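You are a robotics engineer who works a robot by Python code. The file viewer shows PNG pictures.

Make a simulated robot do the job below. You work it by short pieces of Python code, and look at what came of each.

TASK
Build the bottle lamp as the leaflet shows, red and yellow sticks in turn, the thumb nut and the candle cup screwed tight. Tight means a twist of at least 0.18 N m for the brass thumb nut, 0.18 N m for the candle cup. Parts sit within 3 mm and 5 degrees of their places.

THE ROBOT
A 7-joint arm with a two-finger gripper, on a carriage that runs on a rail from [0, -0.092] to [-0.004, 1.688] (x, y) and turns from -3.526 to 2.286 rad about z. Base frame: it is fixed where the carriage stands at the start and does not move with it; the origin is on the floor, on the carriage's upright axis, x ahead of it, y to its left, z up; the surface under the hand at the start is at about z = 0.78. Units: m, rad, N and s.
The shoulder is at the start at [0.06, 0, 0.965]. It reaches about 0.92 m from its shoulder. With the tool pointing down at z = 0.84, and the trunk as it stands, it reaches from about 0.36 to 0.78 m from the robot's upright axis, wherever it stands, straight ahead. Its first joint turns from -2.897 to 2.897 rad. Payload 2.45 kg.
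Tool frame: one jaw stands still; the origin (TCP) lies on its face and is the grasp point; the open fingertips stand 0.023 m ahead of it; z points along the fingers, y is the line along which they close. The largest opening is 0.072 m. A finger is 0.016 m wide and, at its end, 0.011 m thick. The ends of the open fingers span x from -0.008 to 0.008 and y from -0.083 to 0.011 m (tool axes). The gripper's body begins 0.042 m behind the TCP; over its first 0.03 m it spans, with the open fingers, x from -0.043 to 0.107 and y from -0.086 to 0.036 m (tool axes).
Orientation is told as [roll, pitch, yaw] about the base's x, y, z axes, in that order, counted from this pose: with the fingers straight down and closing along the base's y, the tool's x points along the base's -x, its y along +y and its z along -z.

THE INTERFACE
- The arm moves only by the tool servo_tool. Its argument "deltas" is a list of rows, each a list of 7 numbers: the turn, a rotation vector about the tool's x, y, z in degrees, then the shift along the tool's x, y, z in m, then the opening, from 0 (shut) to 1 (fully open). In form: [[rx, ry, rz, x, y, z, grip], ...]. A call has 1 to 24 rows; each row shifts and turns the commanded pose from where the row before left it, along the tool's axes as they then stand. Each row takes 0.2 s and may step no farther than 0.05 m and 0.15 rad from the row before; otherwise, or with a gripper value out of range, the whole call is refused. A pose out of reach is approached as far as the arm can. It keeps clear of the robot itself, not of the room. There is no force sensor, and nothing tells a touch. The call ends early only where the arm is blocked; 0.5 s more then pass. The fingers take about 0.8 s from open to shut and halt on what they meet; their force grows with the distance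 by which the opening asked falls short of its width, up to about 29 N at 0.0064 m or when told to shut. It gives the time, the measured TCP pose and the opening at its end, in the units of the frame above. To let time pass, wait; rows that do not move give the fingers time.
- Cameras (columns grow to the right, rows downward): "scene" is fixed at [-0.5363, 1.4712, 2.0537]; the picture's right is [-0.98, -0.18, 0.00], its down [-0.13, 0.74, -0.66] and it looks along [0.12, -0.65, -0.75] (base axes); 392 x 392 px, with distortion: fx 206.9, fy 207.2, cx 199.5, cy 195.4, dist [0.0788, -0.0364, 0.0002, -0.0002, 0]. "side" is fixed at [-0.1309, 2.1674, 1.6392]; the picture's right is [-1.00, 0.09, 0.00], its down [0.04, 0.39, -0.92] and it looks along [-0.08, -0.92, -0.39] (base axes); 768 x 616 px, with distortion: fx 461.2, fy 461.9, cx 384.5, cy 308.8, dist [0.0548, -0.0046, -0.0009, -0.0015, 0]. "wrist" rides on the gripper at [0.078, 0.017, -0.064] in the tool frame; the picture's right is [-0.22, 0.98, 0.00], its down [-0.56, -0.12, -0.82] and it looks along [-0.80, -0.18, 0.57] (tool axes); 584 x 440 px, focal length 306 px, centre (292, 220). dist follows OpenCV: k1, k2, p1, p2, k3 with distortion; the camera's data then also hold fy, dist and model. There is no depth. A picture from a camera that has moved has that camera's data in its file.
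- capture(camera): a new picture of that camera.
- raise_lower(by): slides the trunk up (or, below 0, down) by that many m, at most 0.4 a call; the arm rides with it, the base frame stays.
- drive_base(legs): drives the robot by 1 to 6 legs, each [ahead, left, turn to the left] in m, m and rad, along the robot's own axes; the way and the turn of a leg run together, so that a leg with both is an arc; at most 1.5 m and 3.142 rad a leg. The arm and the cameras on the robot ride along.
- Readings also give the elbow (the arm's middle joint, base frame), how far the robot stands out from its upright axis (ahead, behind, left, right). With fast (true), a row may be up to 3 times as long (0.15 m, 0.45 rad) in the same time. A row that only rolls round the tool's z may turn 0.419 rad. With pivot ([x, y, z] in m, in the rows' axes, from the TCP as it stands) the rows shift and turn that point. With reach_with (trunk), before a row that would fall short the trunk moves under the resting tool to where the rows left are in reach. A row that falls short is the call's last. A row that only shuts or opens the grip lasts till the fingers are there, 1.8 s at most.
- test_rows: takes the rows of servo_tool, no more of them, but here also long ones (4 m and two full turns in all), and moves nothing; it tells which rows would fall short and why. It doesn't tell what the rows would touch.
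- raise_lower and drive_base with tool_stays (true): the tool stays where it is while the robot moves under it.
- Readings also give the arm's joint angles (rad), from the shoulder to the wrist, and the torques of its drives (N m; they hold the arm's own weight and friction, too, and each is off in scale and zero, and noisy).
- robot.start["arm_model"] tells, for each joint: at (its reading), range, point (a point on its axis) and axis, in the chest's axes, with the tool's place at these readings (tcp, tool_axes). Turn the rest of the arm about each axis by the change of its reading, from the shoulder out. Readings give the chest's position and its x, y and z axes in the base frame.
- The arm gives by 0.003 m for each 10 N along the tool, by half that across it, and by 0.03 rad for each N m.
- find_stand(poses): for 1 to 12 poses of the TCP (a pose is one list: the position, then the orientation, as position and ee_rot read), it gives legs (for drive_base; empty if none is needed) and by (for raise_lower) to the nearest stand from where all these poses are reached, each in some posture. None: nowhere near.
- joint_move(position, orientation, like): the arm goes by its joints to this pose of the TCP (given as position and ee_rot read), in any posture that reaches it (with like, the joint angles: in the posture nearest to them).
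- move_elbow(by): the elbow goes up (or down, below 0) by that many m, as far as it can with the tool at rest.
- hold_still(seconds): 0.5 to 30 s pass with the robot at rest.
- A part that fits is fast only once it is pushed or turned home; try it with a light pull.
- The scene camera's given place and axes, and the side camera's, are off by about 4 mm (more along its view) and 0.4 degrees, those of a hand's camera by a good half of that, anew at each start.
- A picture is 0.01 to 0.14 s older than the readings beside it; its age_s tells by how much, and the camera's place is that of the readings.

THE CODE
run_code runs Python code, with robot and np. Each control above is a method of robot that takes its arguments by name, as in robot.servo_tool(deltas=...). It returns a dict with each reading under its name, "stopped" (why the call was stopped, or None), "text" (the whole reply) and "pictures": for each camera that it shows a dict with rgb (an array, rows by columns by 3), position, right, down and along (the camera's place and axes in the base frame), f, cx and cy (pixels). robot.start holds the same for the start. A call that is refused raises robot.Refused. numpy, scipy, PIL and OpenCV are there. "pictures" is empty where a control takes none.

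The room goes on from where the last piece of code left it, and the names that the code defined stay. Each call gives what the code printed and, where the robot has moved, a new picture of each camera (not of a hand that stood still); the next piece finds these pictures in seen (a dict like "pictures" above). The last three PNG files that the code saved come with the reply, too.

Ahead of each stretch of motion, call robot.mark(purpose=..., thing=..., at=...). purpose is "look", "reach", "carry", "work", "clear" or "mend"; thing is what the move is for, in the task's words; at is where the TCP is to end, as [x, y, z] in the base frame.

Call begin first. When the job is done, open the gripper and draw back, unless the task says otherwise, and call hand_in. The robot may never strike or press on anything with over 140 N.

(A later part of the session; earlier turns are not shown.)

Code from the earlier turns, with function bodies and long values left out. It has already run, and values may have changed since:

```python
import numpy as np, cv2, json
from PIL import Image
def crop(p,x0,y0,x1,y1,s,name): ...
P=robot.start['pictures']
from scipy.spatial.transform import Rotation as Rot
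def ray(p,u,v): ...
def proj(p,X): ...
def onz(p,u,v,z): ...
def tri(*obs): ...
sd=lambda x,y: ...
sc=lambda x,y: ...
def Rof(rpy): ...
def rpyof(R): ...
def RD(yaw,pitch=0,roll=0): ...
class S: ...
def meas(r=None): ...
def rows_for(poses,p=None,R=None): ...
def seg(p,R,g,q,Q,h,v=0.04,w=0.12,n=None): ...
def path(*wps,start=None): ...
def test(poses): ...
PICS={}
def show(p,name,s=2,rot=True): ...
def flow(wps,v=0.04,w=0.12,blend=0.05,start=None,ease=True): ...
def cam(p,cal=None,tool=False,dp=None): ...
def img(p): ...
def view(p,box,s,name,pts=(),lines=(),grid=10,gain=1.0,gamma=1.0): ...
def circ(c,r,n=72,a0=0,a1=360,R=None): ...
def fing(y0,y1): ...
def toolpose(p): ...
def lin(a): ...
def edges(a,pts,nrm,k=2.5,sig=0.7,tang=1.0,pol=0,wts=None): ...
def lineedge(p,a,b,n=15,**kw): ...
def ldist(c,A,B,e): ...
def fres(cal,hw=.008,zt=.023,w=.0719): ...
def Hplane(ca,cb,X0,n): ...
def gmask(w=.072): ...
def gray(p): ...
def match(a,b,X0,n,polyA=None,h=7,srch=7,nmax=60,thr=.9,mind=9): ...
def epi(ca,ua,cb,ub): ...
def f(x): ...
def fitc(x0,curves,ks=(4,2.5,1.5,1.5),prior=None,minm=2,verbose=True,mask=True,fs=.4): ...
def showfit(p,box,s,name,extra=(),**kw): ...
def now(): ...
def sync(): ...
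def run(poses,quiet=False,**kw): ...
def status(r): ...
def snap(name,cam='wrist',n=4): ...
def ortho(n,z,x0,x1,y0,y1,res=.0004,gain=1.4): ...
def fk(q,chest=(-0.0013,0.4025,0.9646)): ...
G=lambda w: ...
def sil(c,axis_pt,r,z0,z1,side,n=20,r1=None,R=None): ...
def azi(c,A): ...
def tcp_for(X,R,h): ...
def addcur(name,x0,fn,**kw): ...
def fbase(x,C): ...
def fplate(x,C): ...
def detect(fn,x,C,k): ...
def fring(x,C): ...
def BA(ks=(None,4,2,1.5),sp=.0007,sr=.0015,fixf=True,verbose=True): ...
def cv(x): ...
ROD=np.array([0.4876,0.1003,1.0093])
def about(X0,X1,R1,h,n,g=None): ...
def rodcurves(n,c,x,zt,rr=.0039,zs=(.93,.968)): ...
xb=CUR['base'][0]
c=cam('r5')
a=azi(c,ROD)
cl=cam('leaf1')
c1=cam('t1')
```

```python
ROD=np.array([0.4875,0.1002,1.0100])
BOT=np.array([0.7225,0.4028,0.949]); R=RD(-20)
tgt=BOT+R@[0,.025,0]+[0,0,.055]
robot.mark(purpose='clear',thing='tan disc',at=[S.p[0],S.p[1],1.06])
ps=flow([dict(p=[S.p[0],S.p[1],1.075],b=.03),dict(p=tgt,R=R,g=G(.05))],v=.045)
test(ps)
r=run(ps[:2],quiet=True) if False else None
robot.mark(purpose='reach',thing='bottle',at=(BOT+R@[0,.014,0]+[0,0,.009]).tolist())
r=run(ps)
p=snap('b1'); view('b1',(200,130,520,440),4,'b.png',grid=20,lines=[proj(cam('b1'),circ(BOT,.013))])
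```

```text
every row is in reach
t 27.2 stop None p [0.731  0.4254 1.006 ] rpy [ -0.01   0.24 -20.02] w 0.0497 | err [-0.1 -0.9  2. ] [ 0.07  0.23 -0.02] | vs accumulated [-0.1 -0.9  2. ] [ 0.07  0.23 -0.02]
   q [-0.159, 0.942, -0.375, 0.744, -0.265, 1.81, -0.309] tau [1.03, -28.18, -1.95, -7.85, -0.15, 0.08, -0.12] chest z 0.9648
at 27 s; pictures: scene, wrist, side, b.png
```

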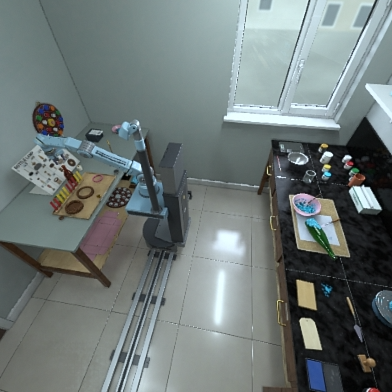

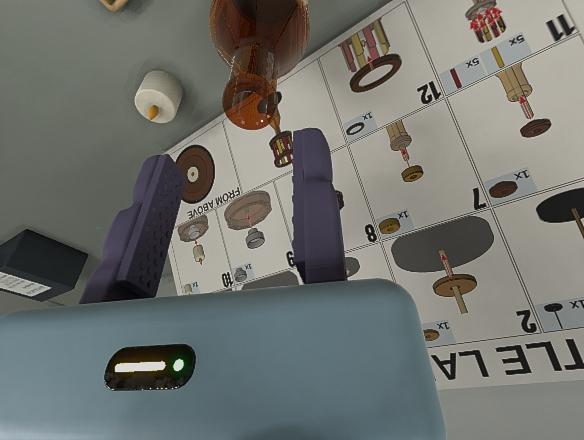

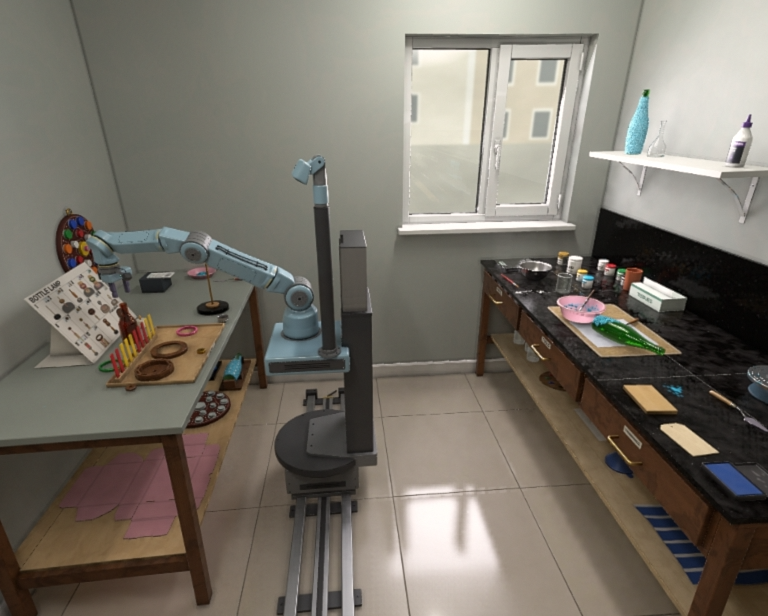

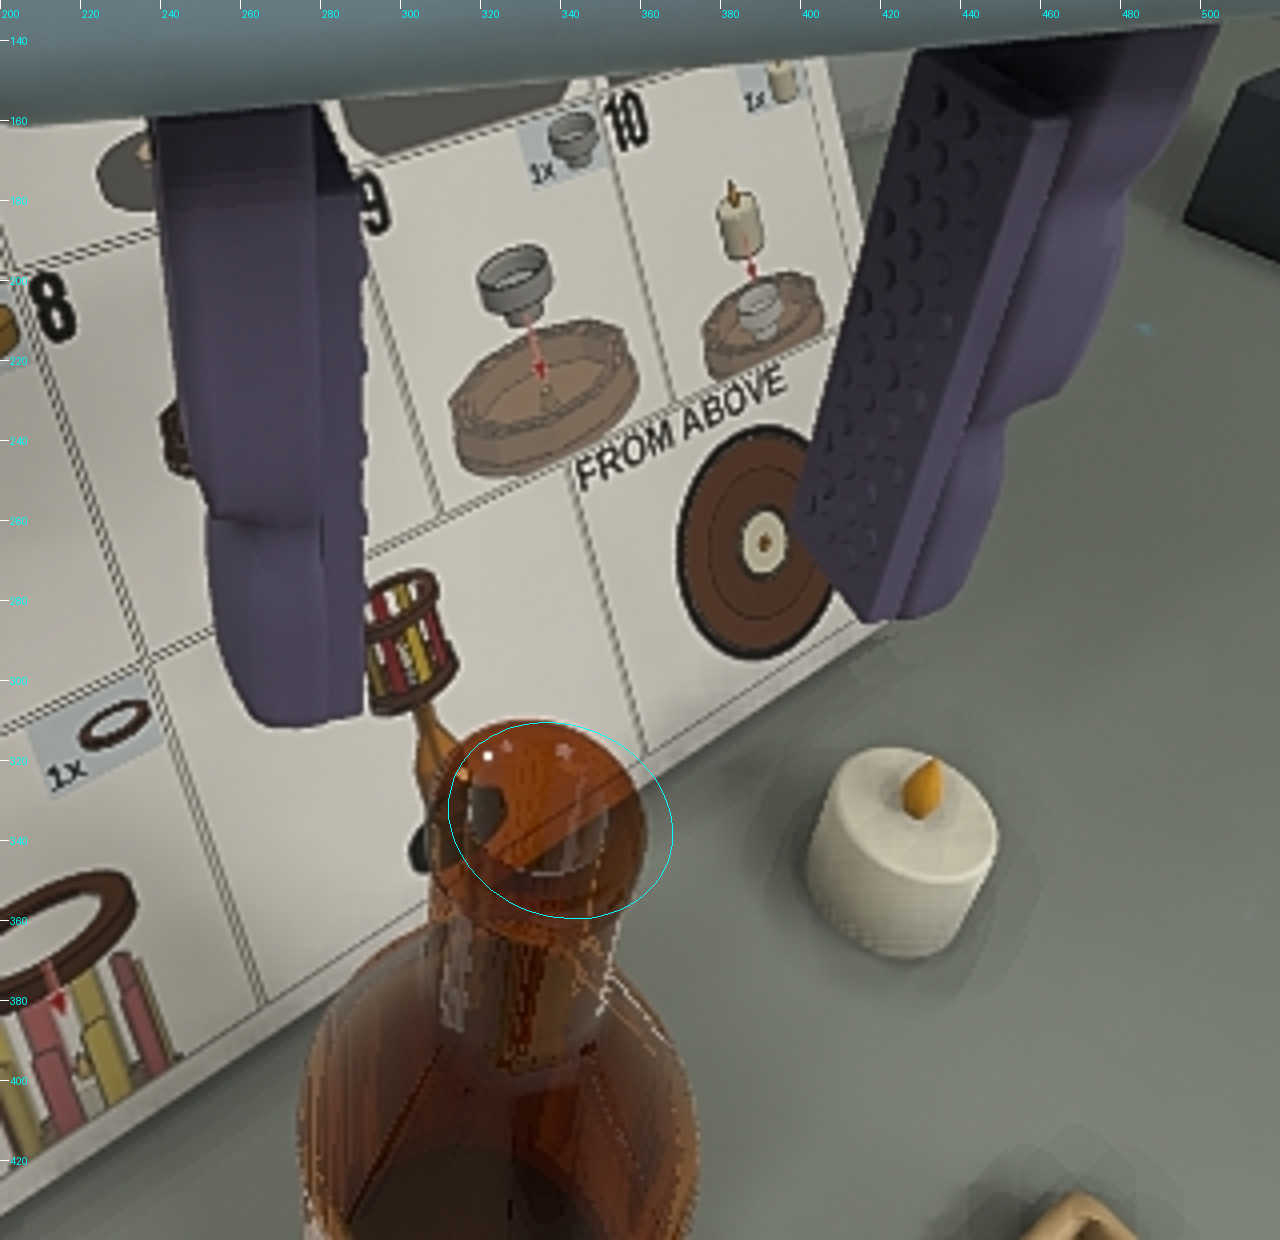

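```python
cb=cam('b1'); print(tri((cl,283.2,386.0),(cb,334.6,333.5)))
def cv(x):
    cx,cy,zt,rl,rb,rn=x; a=azi(cl,x); b=azi(cb,x); o=dict(minm=3)
    return [('leaf1',cl,circ([cx,cy,zt],rl,24,a+95,a+265),o),('b1',cb,circ([cx,cy,zt],rl,24,b+95,b+265),o),
      ('t1',c1,sil(c1,x,rb,.80,.855,1,10),o),('t1',c1,sil(c1,x,rb,.82,.855,-1,10),o),('t1',c1,sil(c1,x,rn,.91,.925,1,5),o),('t1',c1,sil(c1,x,rn,.905,.92,-1,5),o),
      ('b1',cb,sil(cb,x,rb,.835,.86,1,8),o),('b1',cb,sil(cb,x,rb,.835,.86,-1,8),o)]
xB=fitc([.7235,.4045,.947,.013,.033,.012],cv,ks=(5,3,2,1.5))
showfit('b1',(260,290,400,440),6,'a.png'); showfit('t1',(365,125,475,265),6,'b.png')
view('b1',(0,30,260,440),3,'c.png',grid=0)
```

```text
(array([0.7249, 0.4036, 0.9459]), [0.0003, 0.0003])
code25:5: RuntimeWarning: invalid value encountered in arccos
  zs=np.linspace(z0,z1,n); rs=np.linspace(r,r if r1 is None else r1,n); an=a+side*np.arccos(rs/D)
fit [725.66 403.05 947.02  12.25  31.65  10.65] sd [0.18 0.1  0.38 0.18 0.13 0.17] n [23, 24, 0, 10, 4, 0, 0, 7] med 0.3
at 27 s; pictures: a.png, b.png, c.png
```

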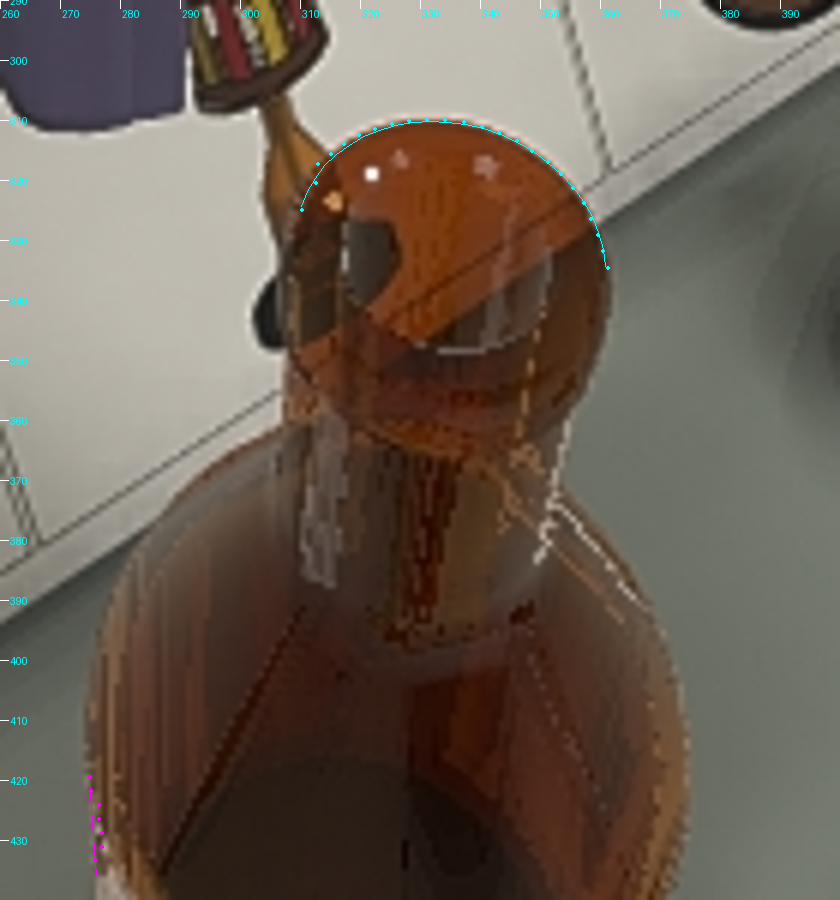

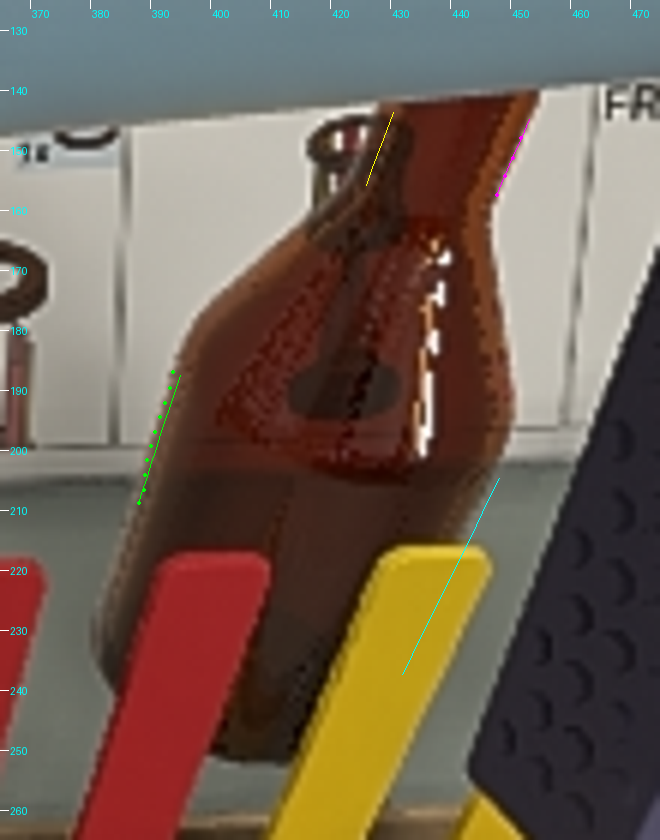

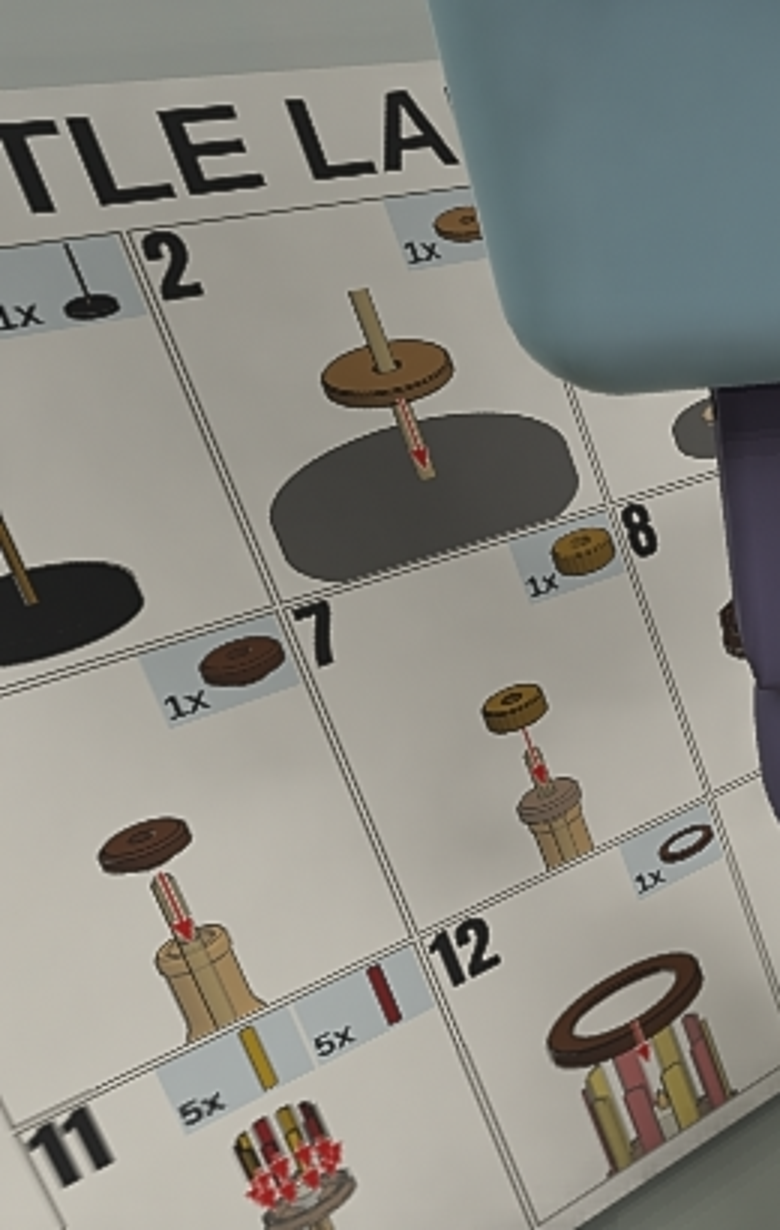

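```python
BOT=np.array([0.7252,0.4035,0.947]); R=RD(-20)
def grasp(C,R,w,z,gap=.006,open_=None,corr=(0,0,0),squeeze=.008,via=.018):
    """rows: down beside a part of width w centred at C, then fixed jaw to it while closing"""
    C=np.array([C[0],C[1],z])+corr; open_=open_ or min(.072,w+2*gap+.002)
    a=C+R@[0,w/2+gap,0]; b=C+R@[0,w/2+.0006,0]
    ps=flow([dict(p=a+[0,0,via],R=R,g=G(open_),b=.008),dict(p=a)],v=.02)
    ps+=path(dict(p=b,g=G(w+.0035),n=2),dict(g=G(max(0,w-squeeze)),n=1),dict(n=1),start=ps[-1])
    return ps
robot.mark(purpose='reach',thing='bottle',at=(BOT+R@[0,.013,0]+[0,0,.008]).tolist())
r=run(grasp(BOT,R,.026,.9538,gap=.007,corr=(0,.0005,0),via=.025))
p=snap('b2'); c=cam('b2'); view('b2',(220,150,460,440),4,'b.png',grid=20,lines=[proj(c,circ(BOT,.0128)),proj(c,sil(c,BOT,.0325,.782,.865,1)),proj(c,sil(c,BOT,.0325,.782,.865,-1)),proj(c,circ([*BOT[:2],.782],.0325))])
```

```text
t 29.7 stop None p [0.7299 0.4157 0.9537] rpy [ -0.25   0.18 -20.11] w 0.0248 | err [ 0.1 -1.1 -0.1] [-0.17  0.25 -0.11] | vs accumulated [ 0.1 -1.1 -0.1] [-0.17  0.25 -0.11]
   q [-0.161, 0.948, -0.36, 0.892, -0.187, 1.609, -0.251] tau [0.58, -28.26, -1.42, -7.35, -0.15, 0.0, -0.03] chest z 0.9648
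at 30 s; pictures: scene, wrist, side, b.png
```

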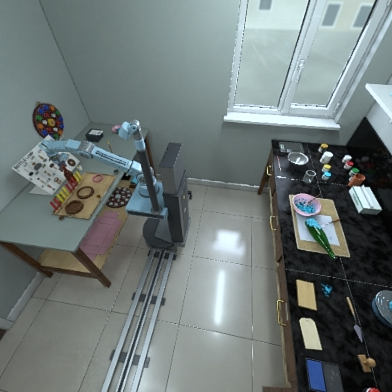

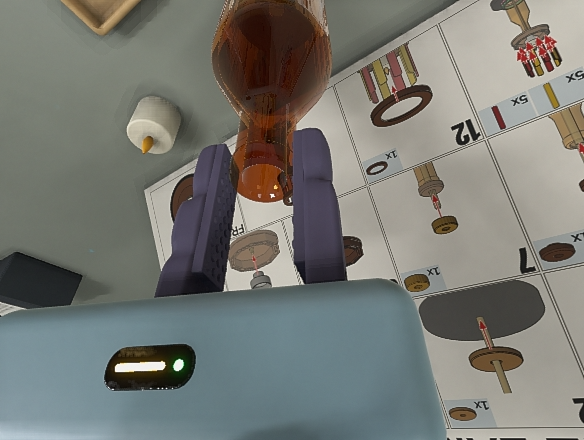

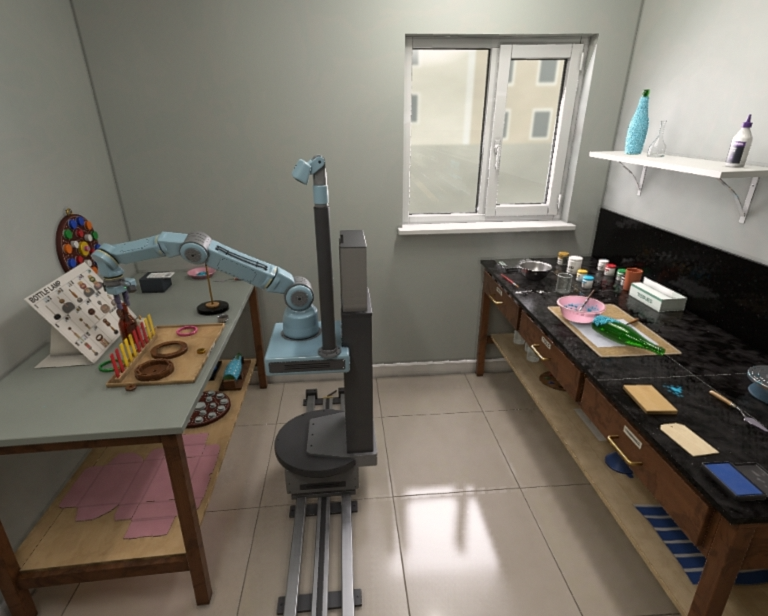

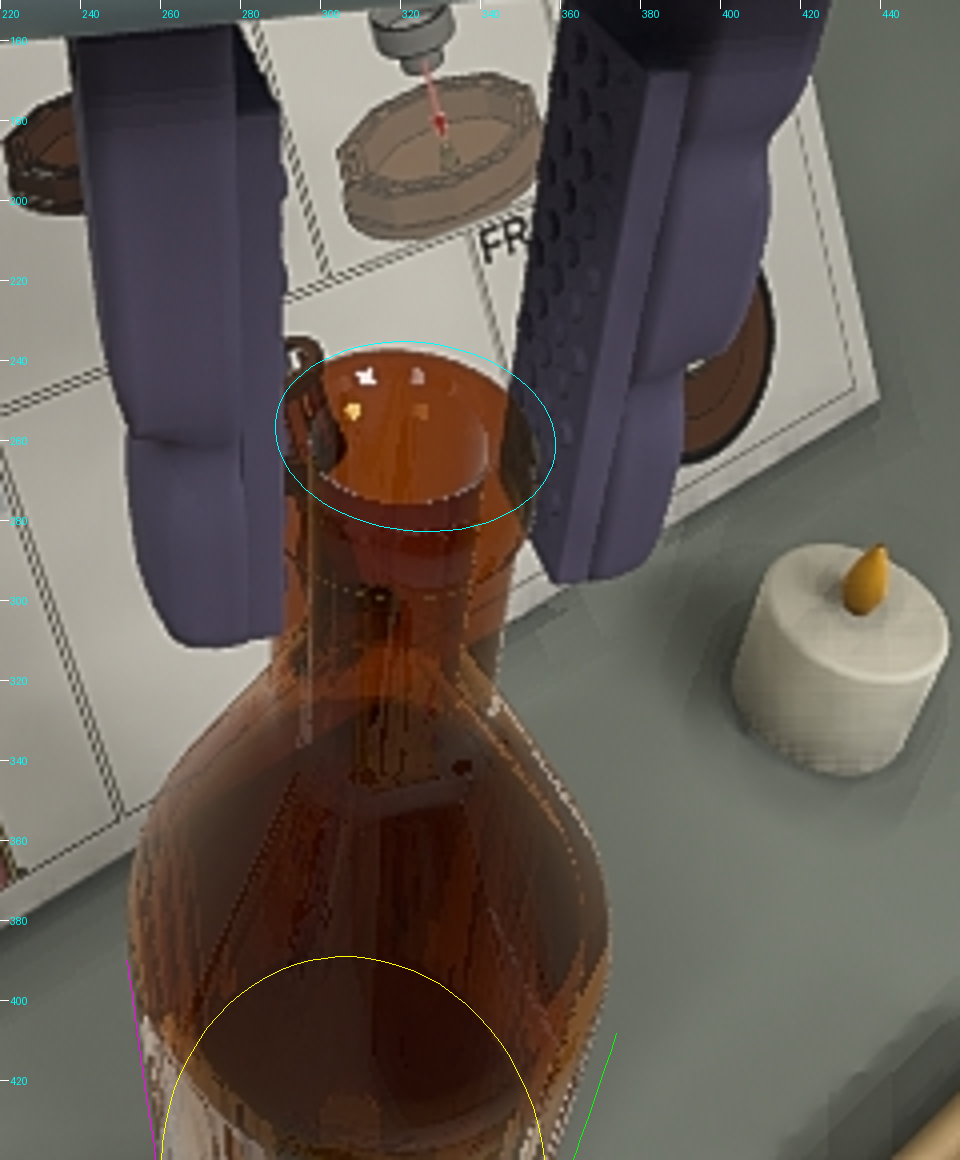

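```python
held=np.array([0,-.0124,.172]); R=RD(-50)
tgt=tcp_for(ROD+[0,0,.014],R,held); print(tgt)
robot.mark(purpose='carry',thing='bottle',at=tcp_for([*ROD[:2],.802],R,held).tolist())
ps=flow([dict(p=[S.p[0]-.003,S.p[1],1.03],b=.03),dict(p=[0.68,0.31,1.10],R=RD(-28)),dict(p=[0.575,0.195,tgt[2]+.004],R=RD(-42)),dict(p=tgt,R=R)],v=.03)
test(ps); print(len(ps))
r=run(ps)
p=snap('b3'); c=cam('b3'); view('b3',(220,200,460,440),4,'b.png',grid=20,gain=1.4)
s_=snap('s_b3','side'); crop(s_,170,170,260,330,7,'c.png')
```

```text
[0.497  0.1082 1.196 ]
every row is in reach
18
t 33.8 stop None p [0.4981 0.1083 1.1986] rpy [  0.2   -0.06 -49.96] w 0.0248 | err [1.1 0.1 2.6] [ 0.08 -0.19  0.04] | vs accumulated [1.1 0.1 2.6] [ 0.08 -0.19  0.04]
   q [0.276, 0.487, -0.581, 1.047, -0.433, 2.061, -0.599] tau [0.88, -20.37, -1.79, -8.14, -0.35, 0.01, -0.04] chest z 0.9651
at 34 s; pictures: scene, wrist, side, b.png, c.png
```

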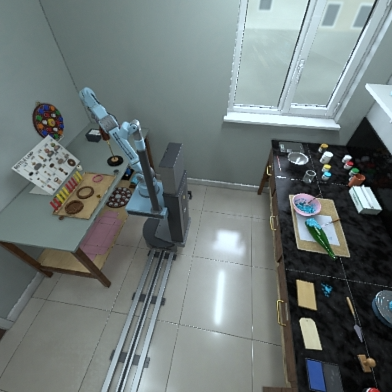

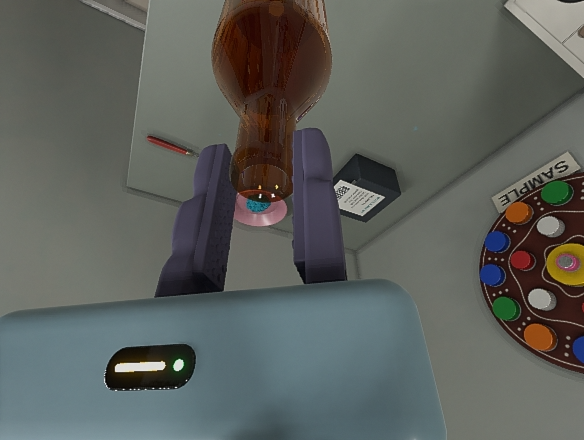

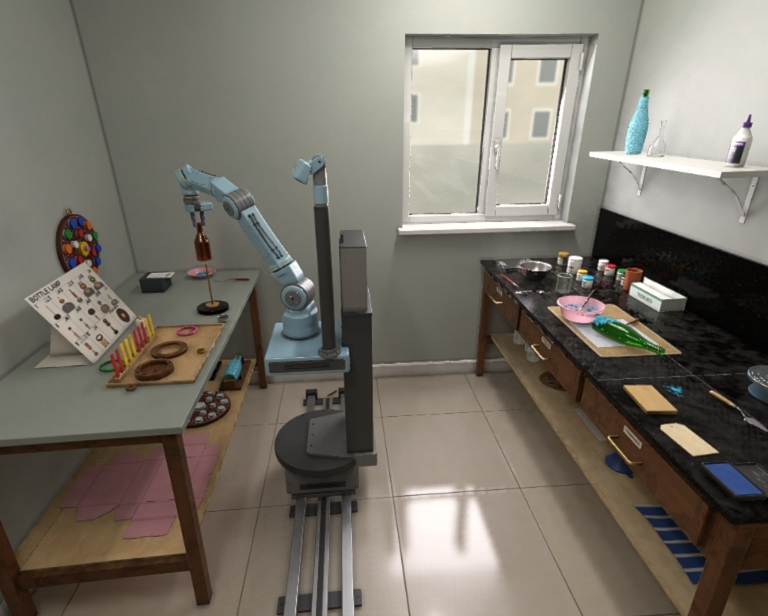

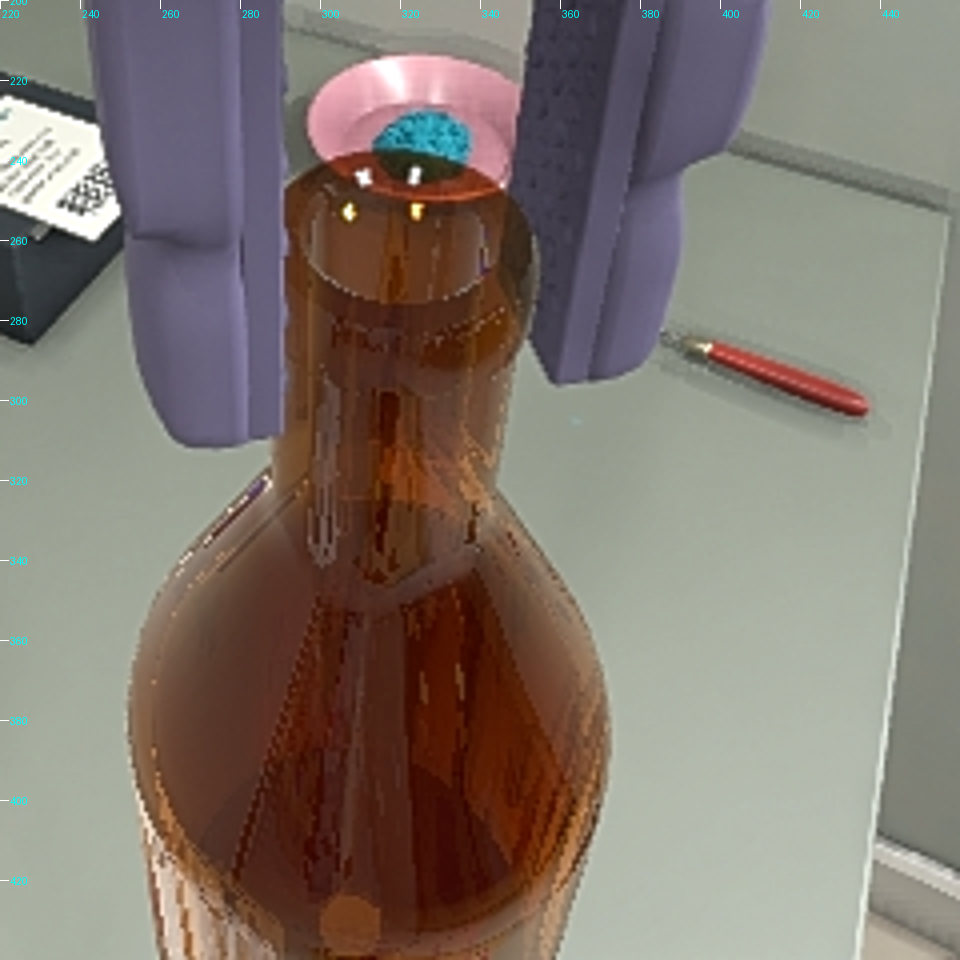

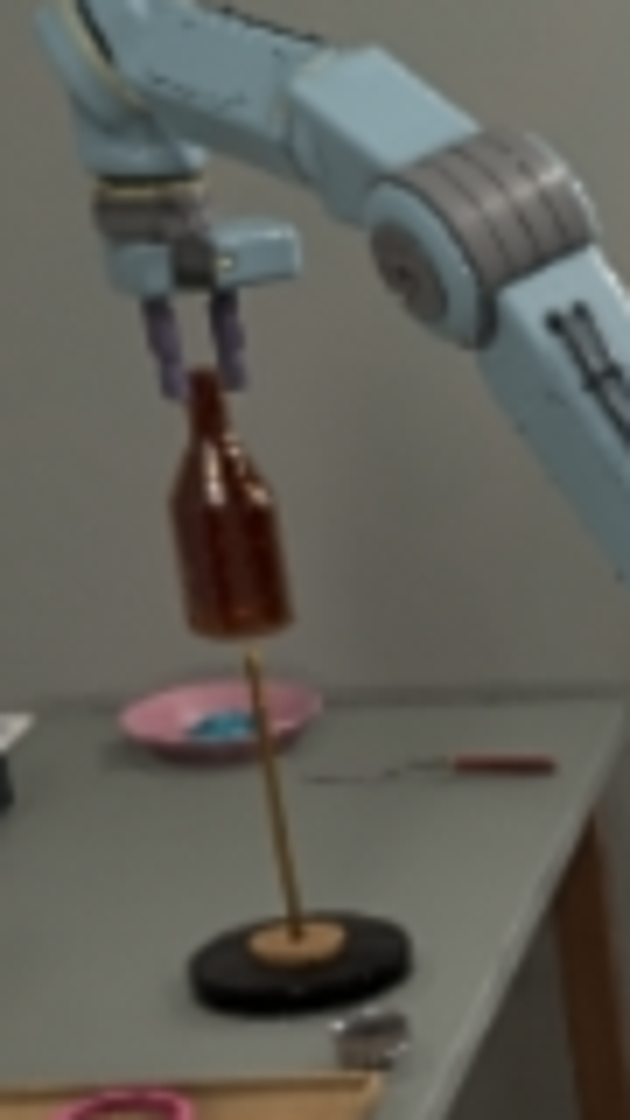

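```python
ct=cam('b3',tool=True)
for z in (.166,.169,.172):
    q=onz(ct,307.5,431,z); x=fitc([q[0],q[1],.0055],lambda x:[('b3',ct,circ([x[0],x[1],z],x[2],30),dict(minm=1.0))],ks=(2.5,1.5))
    tp,tR=toolpose(PICS['b3']); print('  world',tp+tR@[x[0],x[1],z])
print(onz(cam('b2'),307.5,430.5,.782),onz(cam('b2'),307.5,430.5,.785))
a=showfit('b3',(265,380,355,440),12,None,gain=2.5); b=view('b2',(265,380,355,440),12,None,gain=2.5)
Image.fromarray(np.vstack([np.array(a),np.array(b)])).save('a.png')
def cv(x):
    cx,cy,zt,rl=x; a=azi(ct,x); return [('b3',ct,circ([cx,cy,zt],rl,24,a+110,a+250),dict(minm=3)),('b3',ct,circ([cx,cy,zt],.008,14,a-70,a+70),dict(minm=2))]
xl=fitc([0,-.0124,.0075,.0122],cv,prior=lambda x:(x[3]-.0122)/.0001)
def cv(x): return [('b3',ct,sil(ct,x,x[2],.098,.125,s_,10),{}) for s_ in (1,-1)]
xx=fitc([0,-.0124,.0315],cv,prior=lambda x:x[0]/.0001)
showfit('b3',(240,340,390,440),7,'b.png',gain=1.5)
```

```text
fit [ -2.17 -12.19   5.03] sd [0.11 0.08 0.06] n [23] med 0.18
  world [0.4907 0.099  1.0326]
fit [ -3.22 -12.55   5.09] sd [0.11 0.08 0.06] n [23] med 0.16
  world [0.4911 0.0979 1.0296]
fit [ -4.27 -12.91   5.15] sd [0.11 0.08 0.06] n [23] med 0.16
  world [0.4915 0.0969 1.0266]
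[0.7294 0.4013 0.782 ] [0.7285 0.402  0.785 ]
fit [ 5.09 -9.78  2.96 12.2 ] sd [0.38 0.15 0.34 0.03] n [12, 9] med 0.13
fit [  0.   -12.15  30.57] sd [0.03 0.06 0.05] n [8, 10] med 0.12
at 34 s; pictures: a.png, b.png
```

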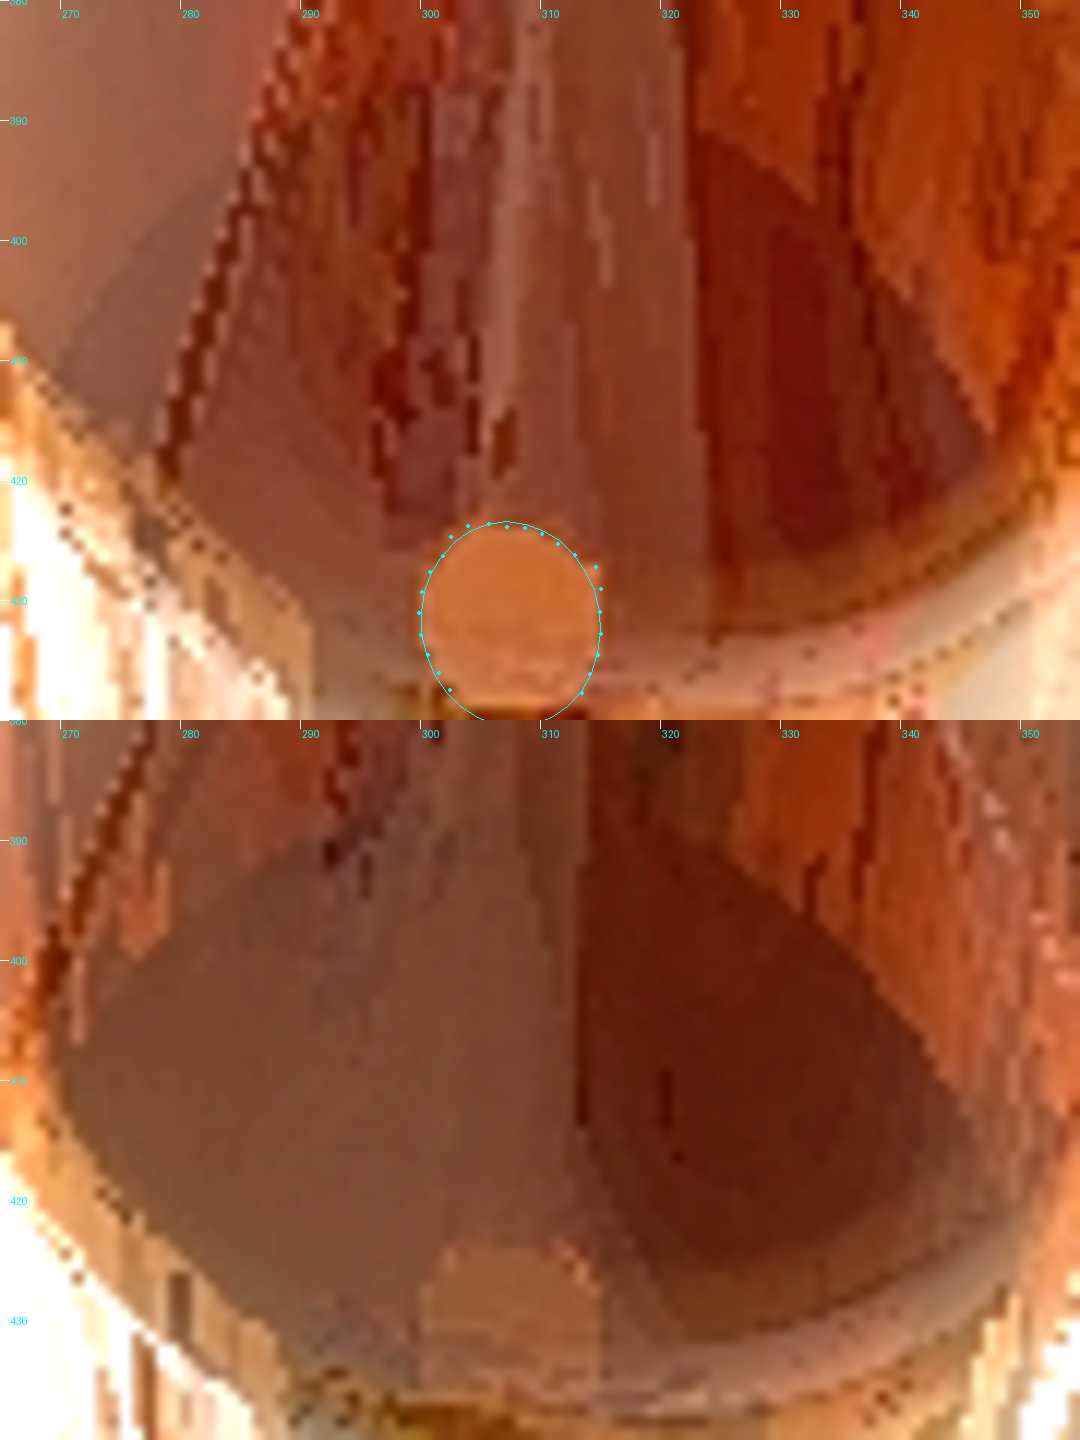

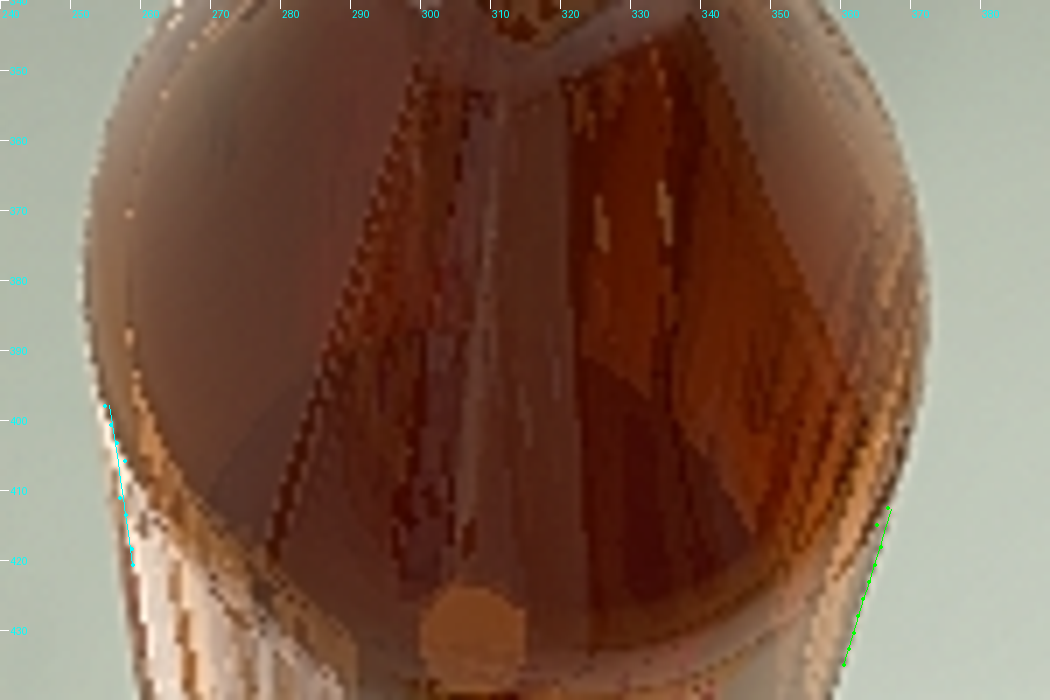

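```python
c=cam('b2'); L=[]; L1=[]
for z in (.785,.789,.793):
    q=onz(c,307.5,431,z); a=azi(c,q)
    x=fitc([.028],lambda x:[('b2',c,circ([q[0],q[1],z],x[0],30,a+125,a+235),dict(minm=.6,tang=2))],ks=(4,2),verbose=False); print(z,q,x)
    L.append(proj(c1,circ(q,x[0]))); L1.append(proj(cb,circ(q,x[0])))
a=view('t1',(375,205,445,260),14,None,gain=2.5,lines=L); b=view('t1',(375,205,445,260),14,None,gain=2.5)
Image.fromarray(np.vstack([np.array(a),np.array(b)])).save('a.png')
view('b1',(270,400,370,440),12,'b.png',gain=2.5,lines=L1)
def cv(x):
    cx,cy,zt,rl,rb,rn=x; a=azi(cl,x); b=azi(cb,x); o=dict(minm=3,mask=False); t=azi(c1,x)
    return [('leaf1',cl,circ([cx,cy,zt],rl,24,a+95,a+265),o),('b1',cb,circ([cx,cy,zt],rl,24,b+95,b+265),o),
      ('t1',c1,sil(c1,x,rb,.84,.862,1,10),o),('t1',c1,sil(c1,x,rb,.79,.86,-1,20),o),('t1',c1,sil(c1,x,rn,.911,.922,1,5),o),('t1',c1,sil(c1,x,rn,.915,.922,-1,5),o),('t1',c1,circ([cx,cy,.782],rb,8,t-10,t+15),o)]
xB=fitc([.7262,.4035,.946,.0122,.032,.0115],cv,ks=(3,2,1.5))
showfit('t1',(365,125,475,265),8,'c.png')
```

```text
0.785 [0.7283 0.4021 0.785 ] [0.0296]
0.789 [0.7271 0.4031 0.789 ] [0.0291]
0.793 [0.726 0.404 0.793] [0.0286]
fit [727.41 403.35 943.46  12.9   31.2   12.05] sd [0.18 0.08 0.34 0.17 0.14 0.13] n [24, 10, 10, 20, 5, 4, 5] med 0.19
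at 34 s; pictures: a.png, b.png, c.png
```

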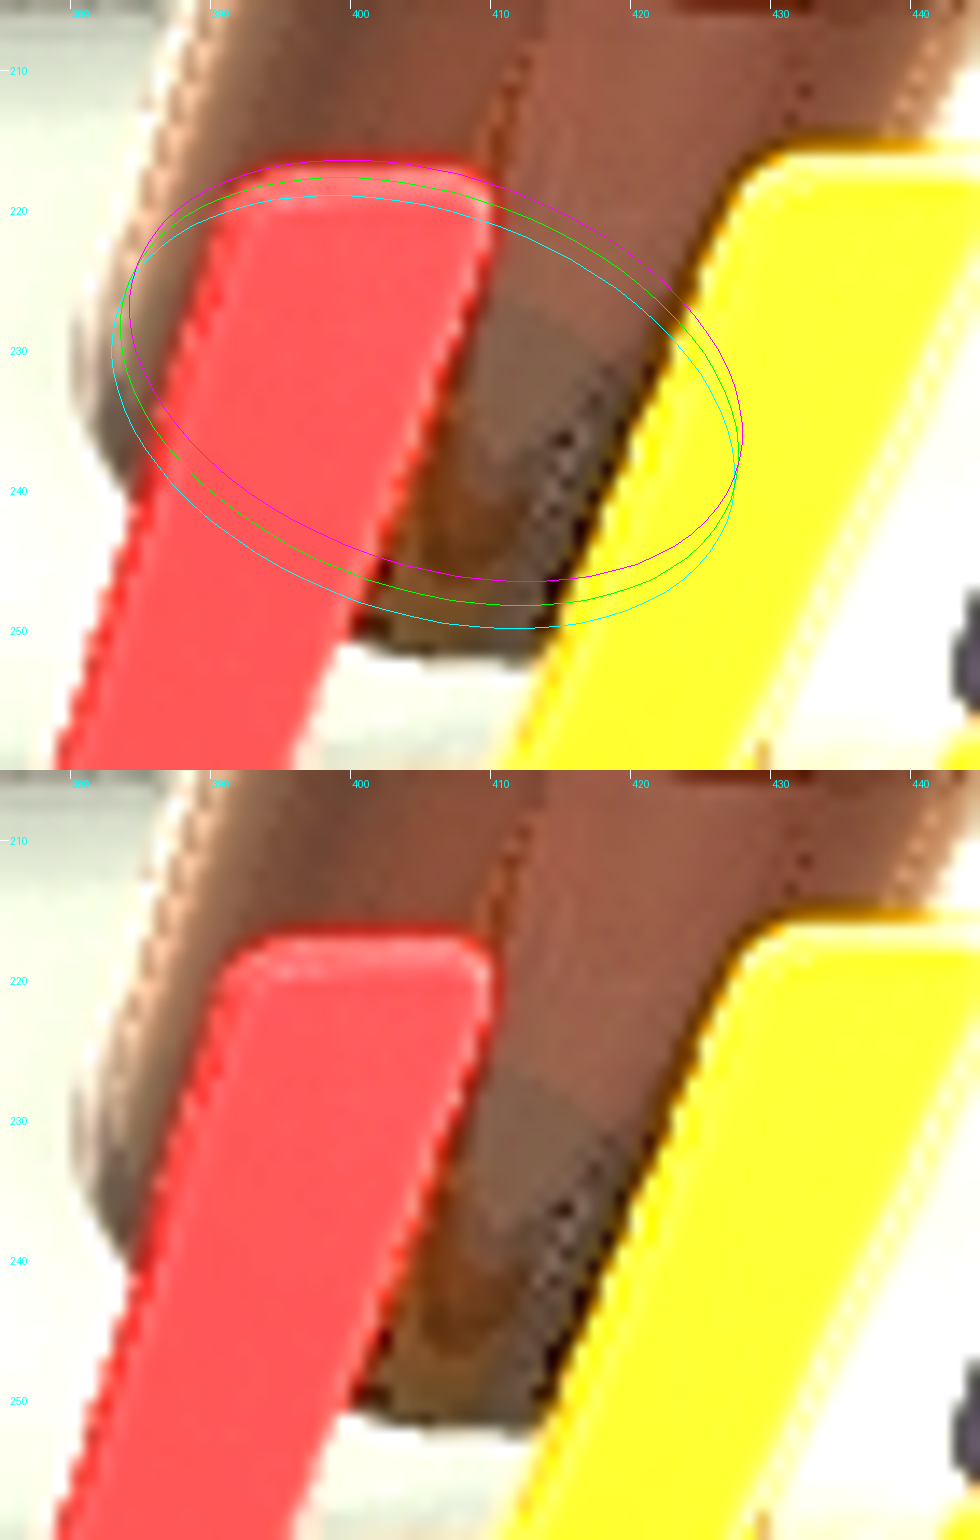

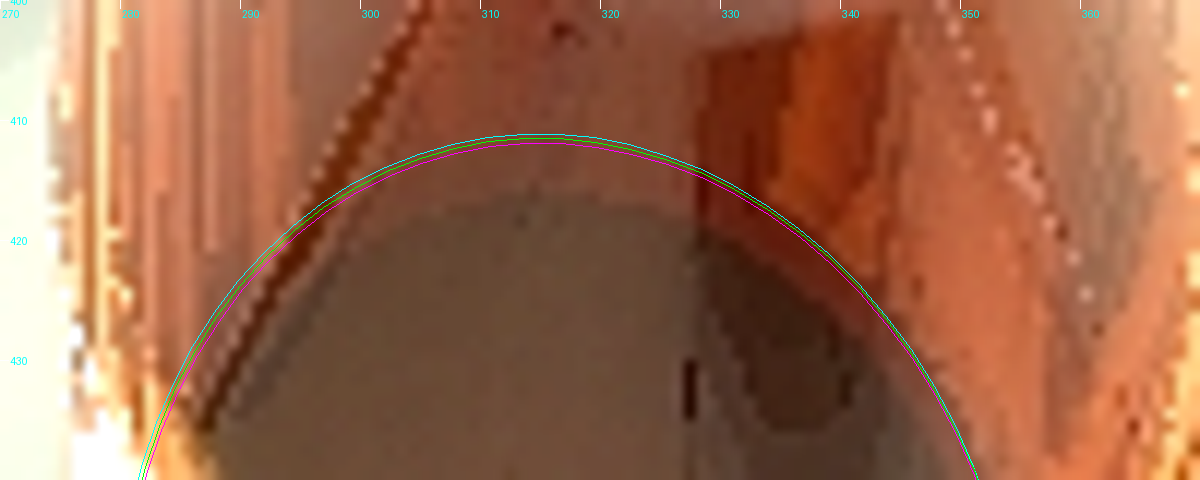

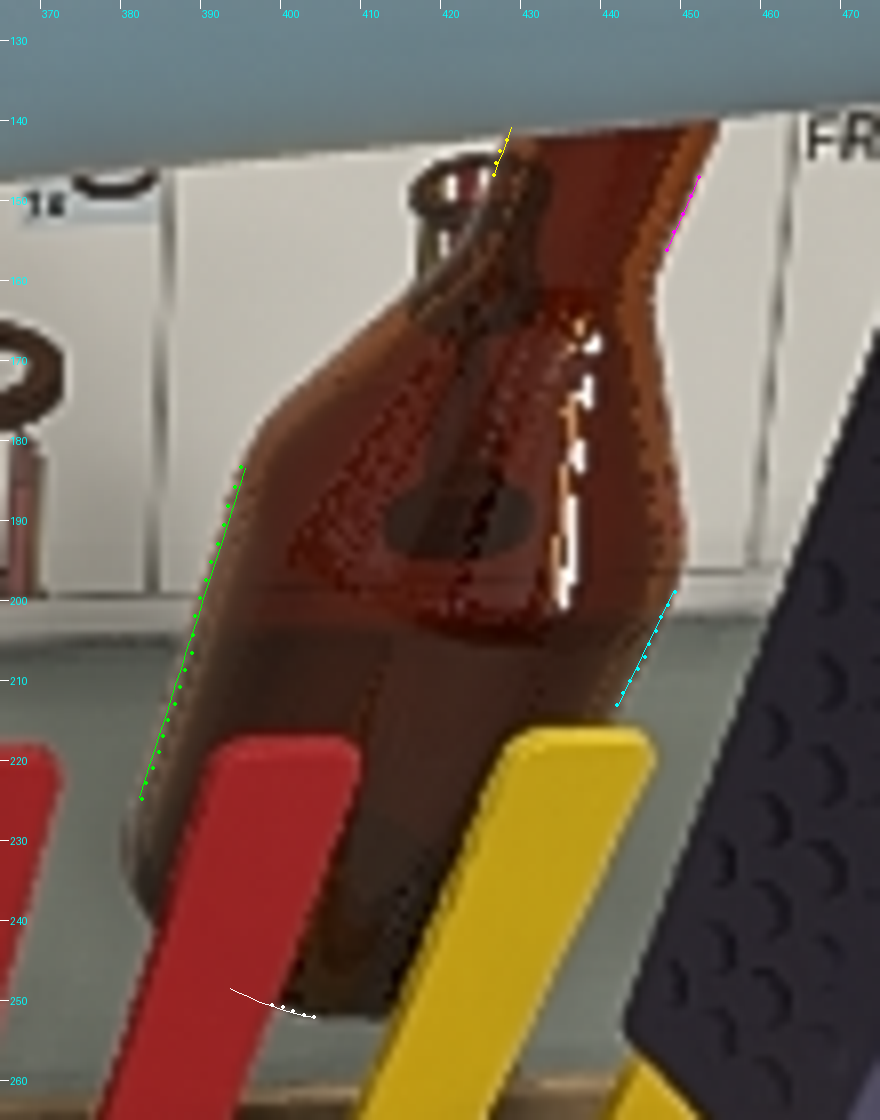

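```python
sp_=lambda t:np.logaddexp(0,t)
def bprof(z,pr):
    rb,rn,z2,z1,w=pr; k=(rb-rn)/(z1-z2)
    return rb-k*w*(sp_((z-z2)/w)-sp_((z-z1)/w)), -k*(1/(1+np.exp(-(z-z2)/w))-1/(1+np.exp(-(z-z1)/w)))
def revsil(c,O,Rb,zs,pr,side):
    C=Rb.T@(c['position']-O); D=np.hypot(*C[:2]); a=np.arctan2(C[1],C[0]); r,dr=bprof(zs,pr)
    ph=np.arccos(np.clip((r-dr*(zs-C[2]))/D,-.98,.98))
    return O+np.stack([r*np.cos(a+side*ph),r*np.sin(a+side*ph),zs],1)@Rb.T
I3=np.eye(3); ZT=.782
def cvs(x):
    cx,cy,zt,rl=x[:4]; pr=x[4:9]; O=np.array([cx,cy,ZT]); a=azi(cl,x); b=azi(cb,x); o=dict(minm=3,mask=False); t=azi(c1,x); ls=np.linspace
    return [('leaf1',cl,circ([cx,cy,zt],rl,24,a+95,a+265),o),('b1',cb,circ([cx,cy,zt],rl,24,b+95,b+265),o),
      ('t1',c1,revsil(c1,O,I3,ls(.06,.14,30),pr,1),o),('t1',c1,revsil(c1,O,I3,ls(.01,.112,35),pr,-1),o),('t1',c1,revsil(c1,O,I3,ls(.133,.14,4),pr,-1),o),
      ('b1',cb,revsil(cb,O,I3,ls(.075,.092,20),pr,1),o),('b1',cb,revsil(cb,O,I3,ls(.075,.092,20),pr,-1),o),
      ('leaf1',cl,revsil(cl,O,I3,ls(.088,.10,12),pr,1),o),('leaf1',cl,revsil(cl,O,I3,ls(.088,.10,12),pr,-1),o)]
xB=fitc([.7265,.4035,.945,.0125,.0313,.012,.087,.128,.003],cvs,ks=(4,3,2,1.5))
ims=[showfit('t1',(365,125,475,265),5,None),showfit('b1',(260,300,400,440),5,None)]
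Image.fromarray(np.hstack([np.array(i) for i in ims])).save('a.png')
pr=xB[4:9]
def cvh(x,n):
    c=cam(n,tool=True); Rb=Rot.from_rotvec([x[2],x[3],0]).as_matrix()@np.diag([1.,-1,-1]); O=np.array([x[0],x[1],x[4]]); o=dict(minm=3,mask=False); ls=np.linspace
    C=Rb.T@(c['position']-O); a=np.degrees(np.arctan2(C[1],C[0]))
    return [(n,c,revsil(c,O,Rb,ls(.045,.118,50),pr,s_),o) for s_ in (1,-1)]+[(n,c,revsil(c,O,Rb,ls(.130,.142,8),pr,s_),o) for s_ in (1,-1)]+[(n,c,circ(O+Rb@[0,0,xB[2]-ZT],xB[3],24,a+125,a+235,R=Rb),o)]
for n in ('b2','b3'):
    xh=fitc([0,-.0124,0,0,.1717],lambda x:cvh(x,n),ks=(4,3,2,1.5),prior=lambda x:(x[4]-.1717)/.002)
showfit('b3',(230,220,400,440),5,'b.png')
```

```text
fit [725.91 403.25 946.29  12.72  31.45  11.    88.01 120.56   2.61] sd [0.11 0.1  0.31 0.13 0.1  0.14 0.34 0.53 0.29] n [24, 22, 22, 34, 0, 10, 18, 9, 9] med 0.3
fit [ -5.08 -14.35  12.38 -20.67 173.61] sd [0.2  0.11 1.22 2.98 0.23] n [42, 35, 0, 6, 22] med 0.23
fit [ -2.26 -13.     3.35  -1.39 173.71] sd [0.23 0.11 1.25 3.57 0.27] n [38, 30, 6, 5, 25] med 0.21
at 34 s; pictures: a.png, b.png
```

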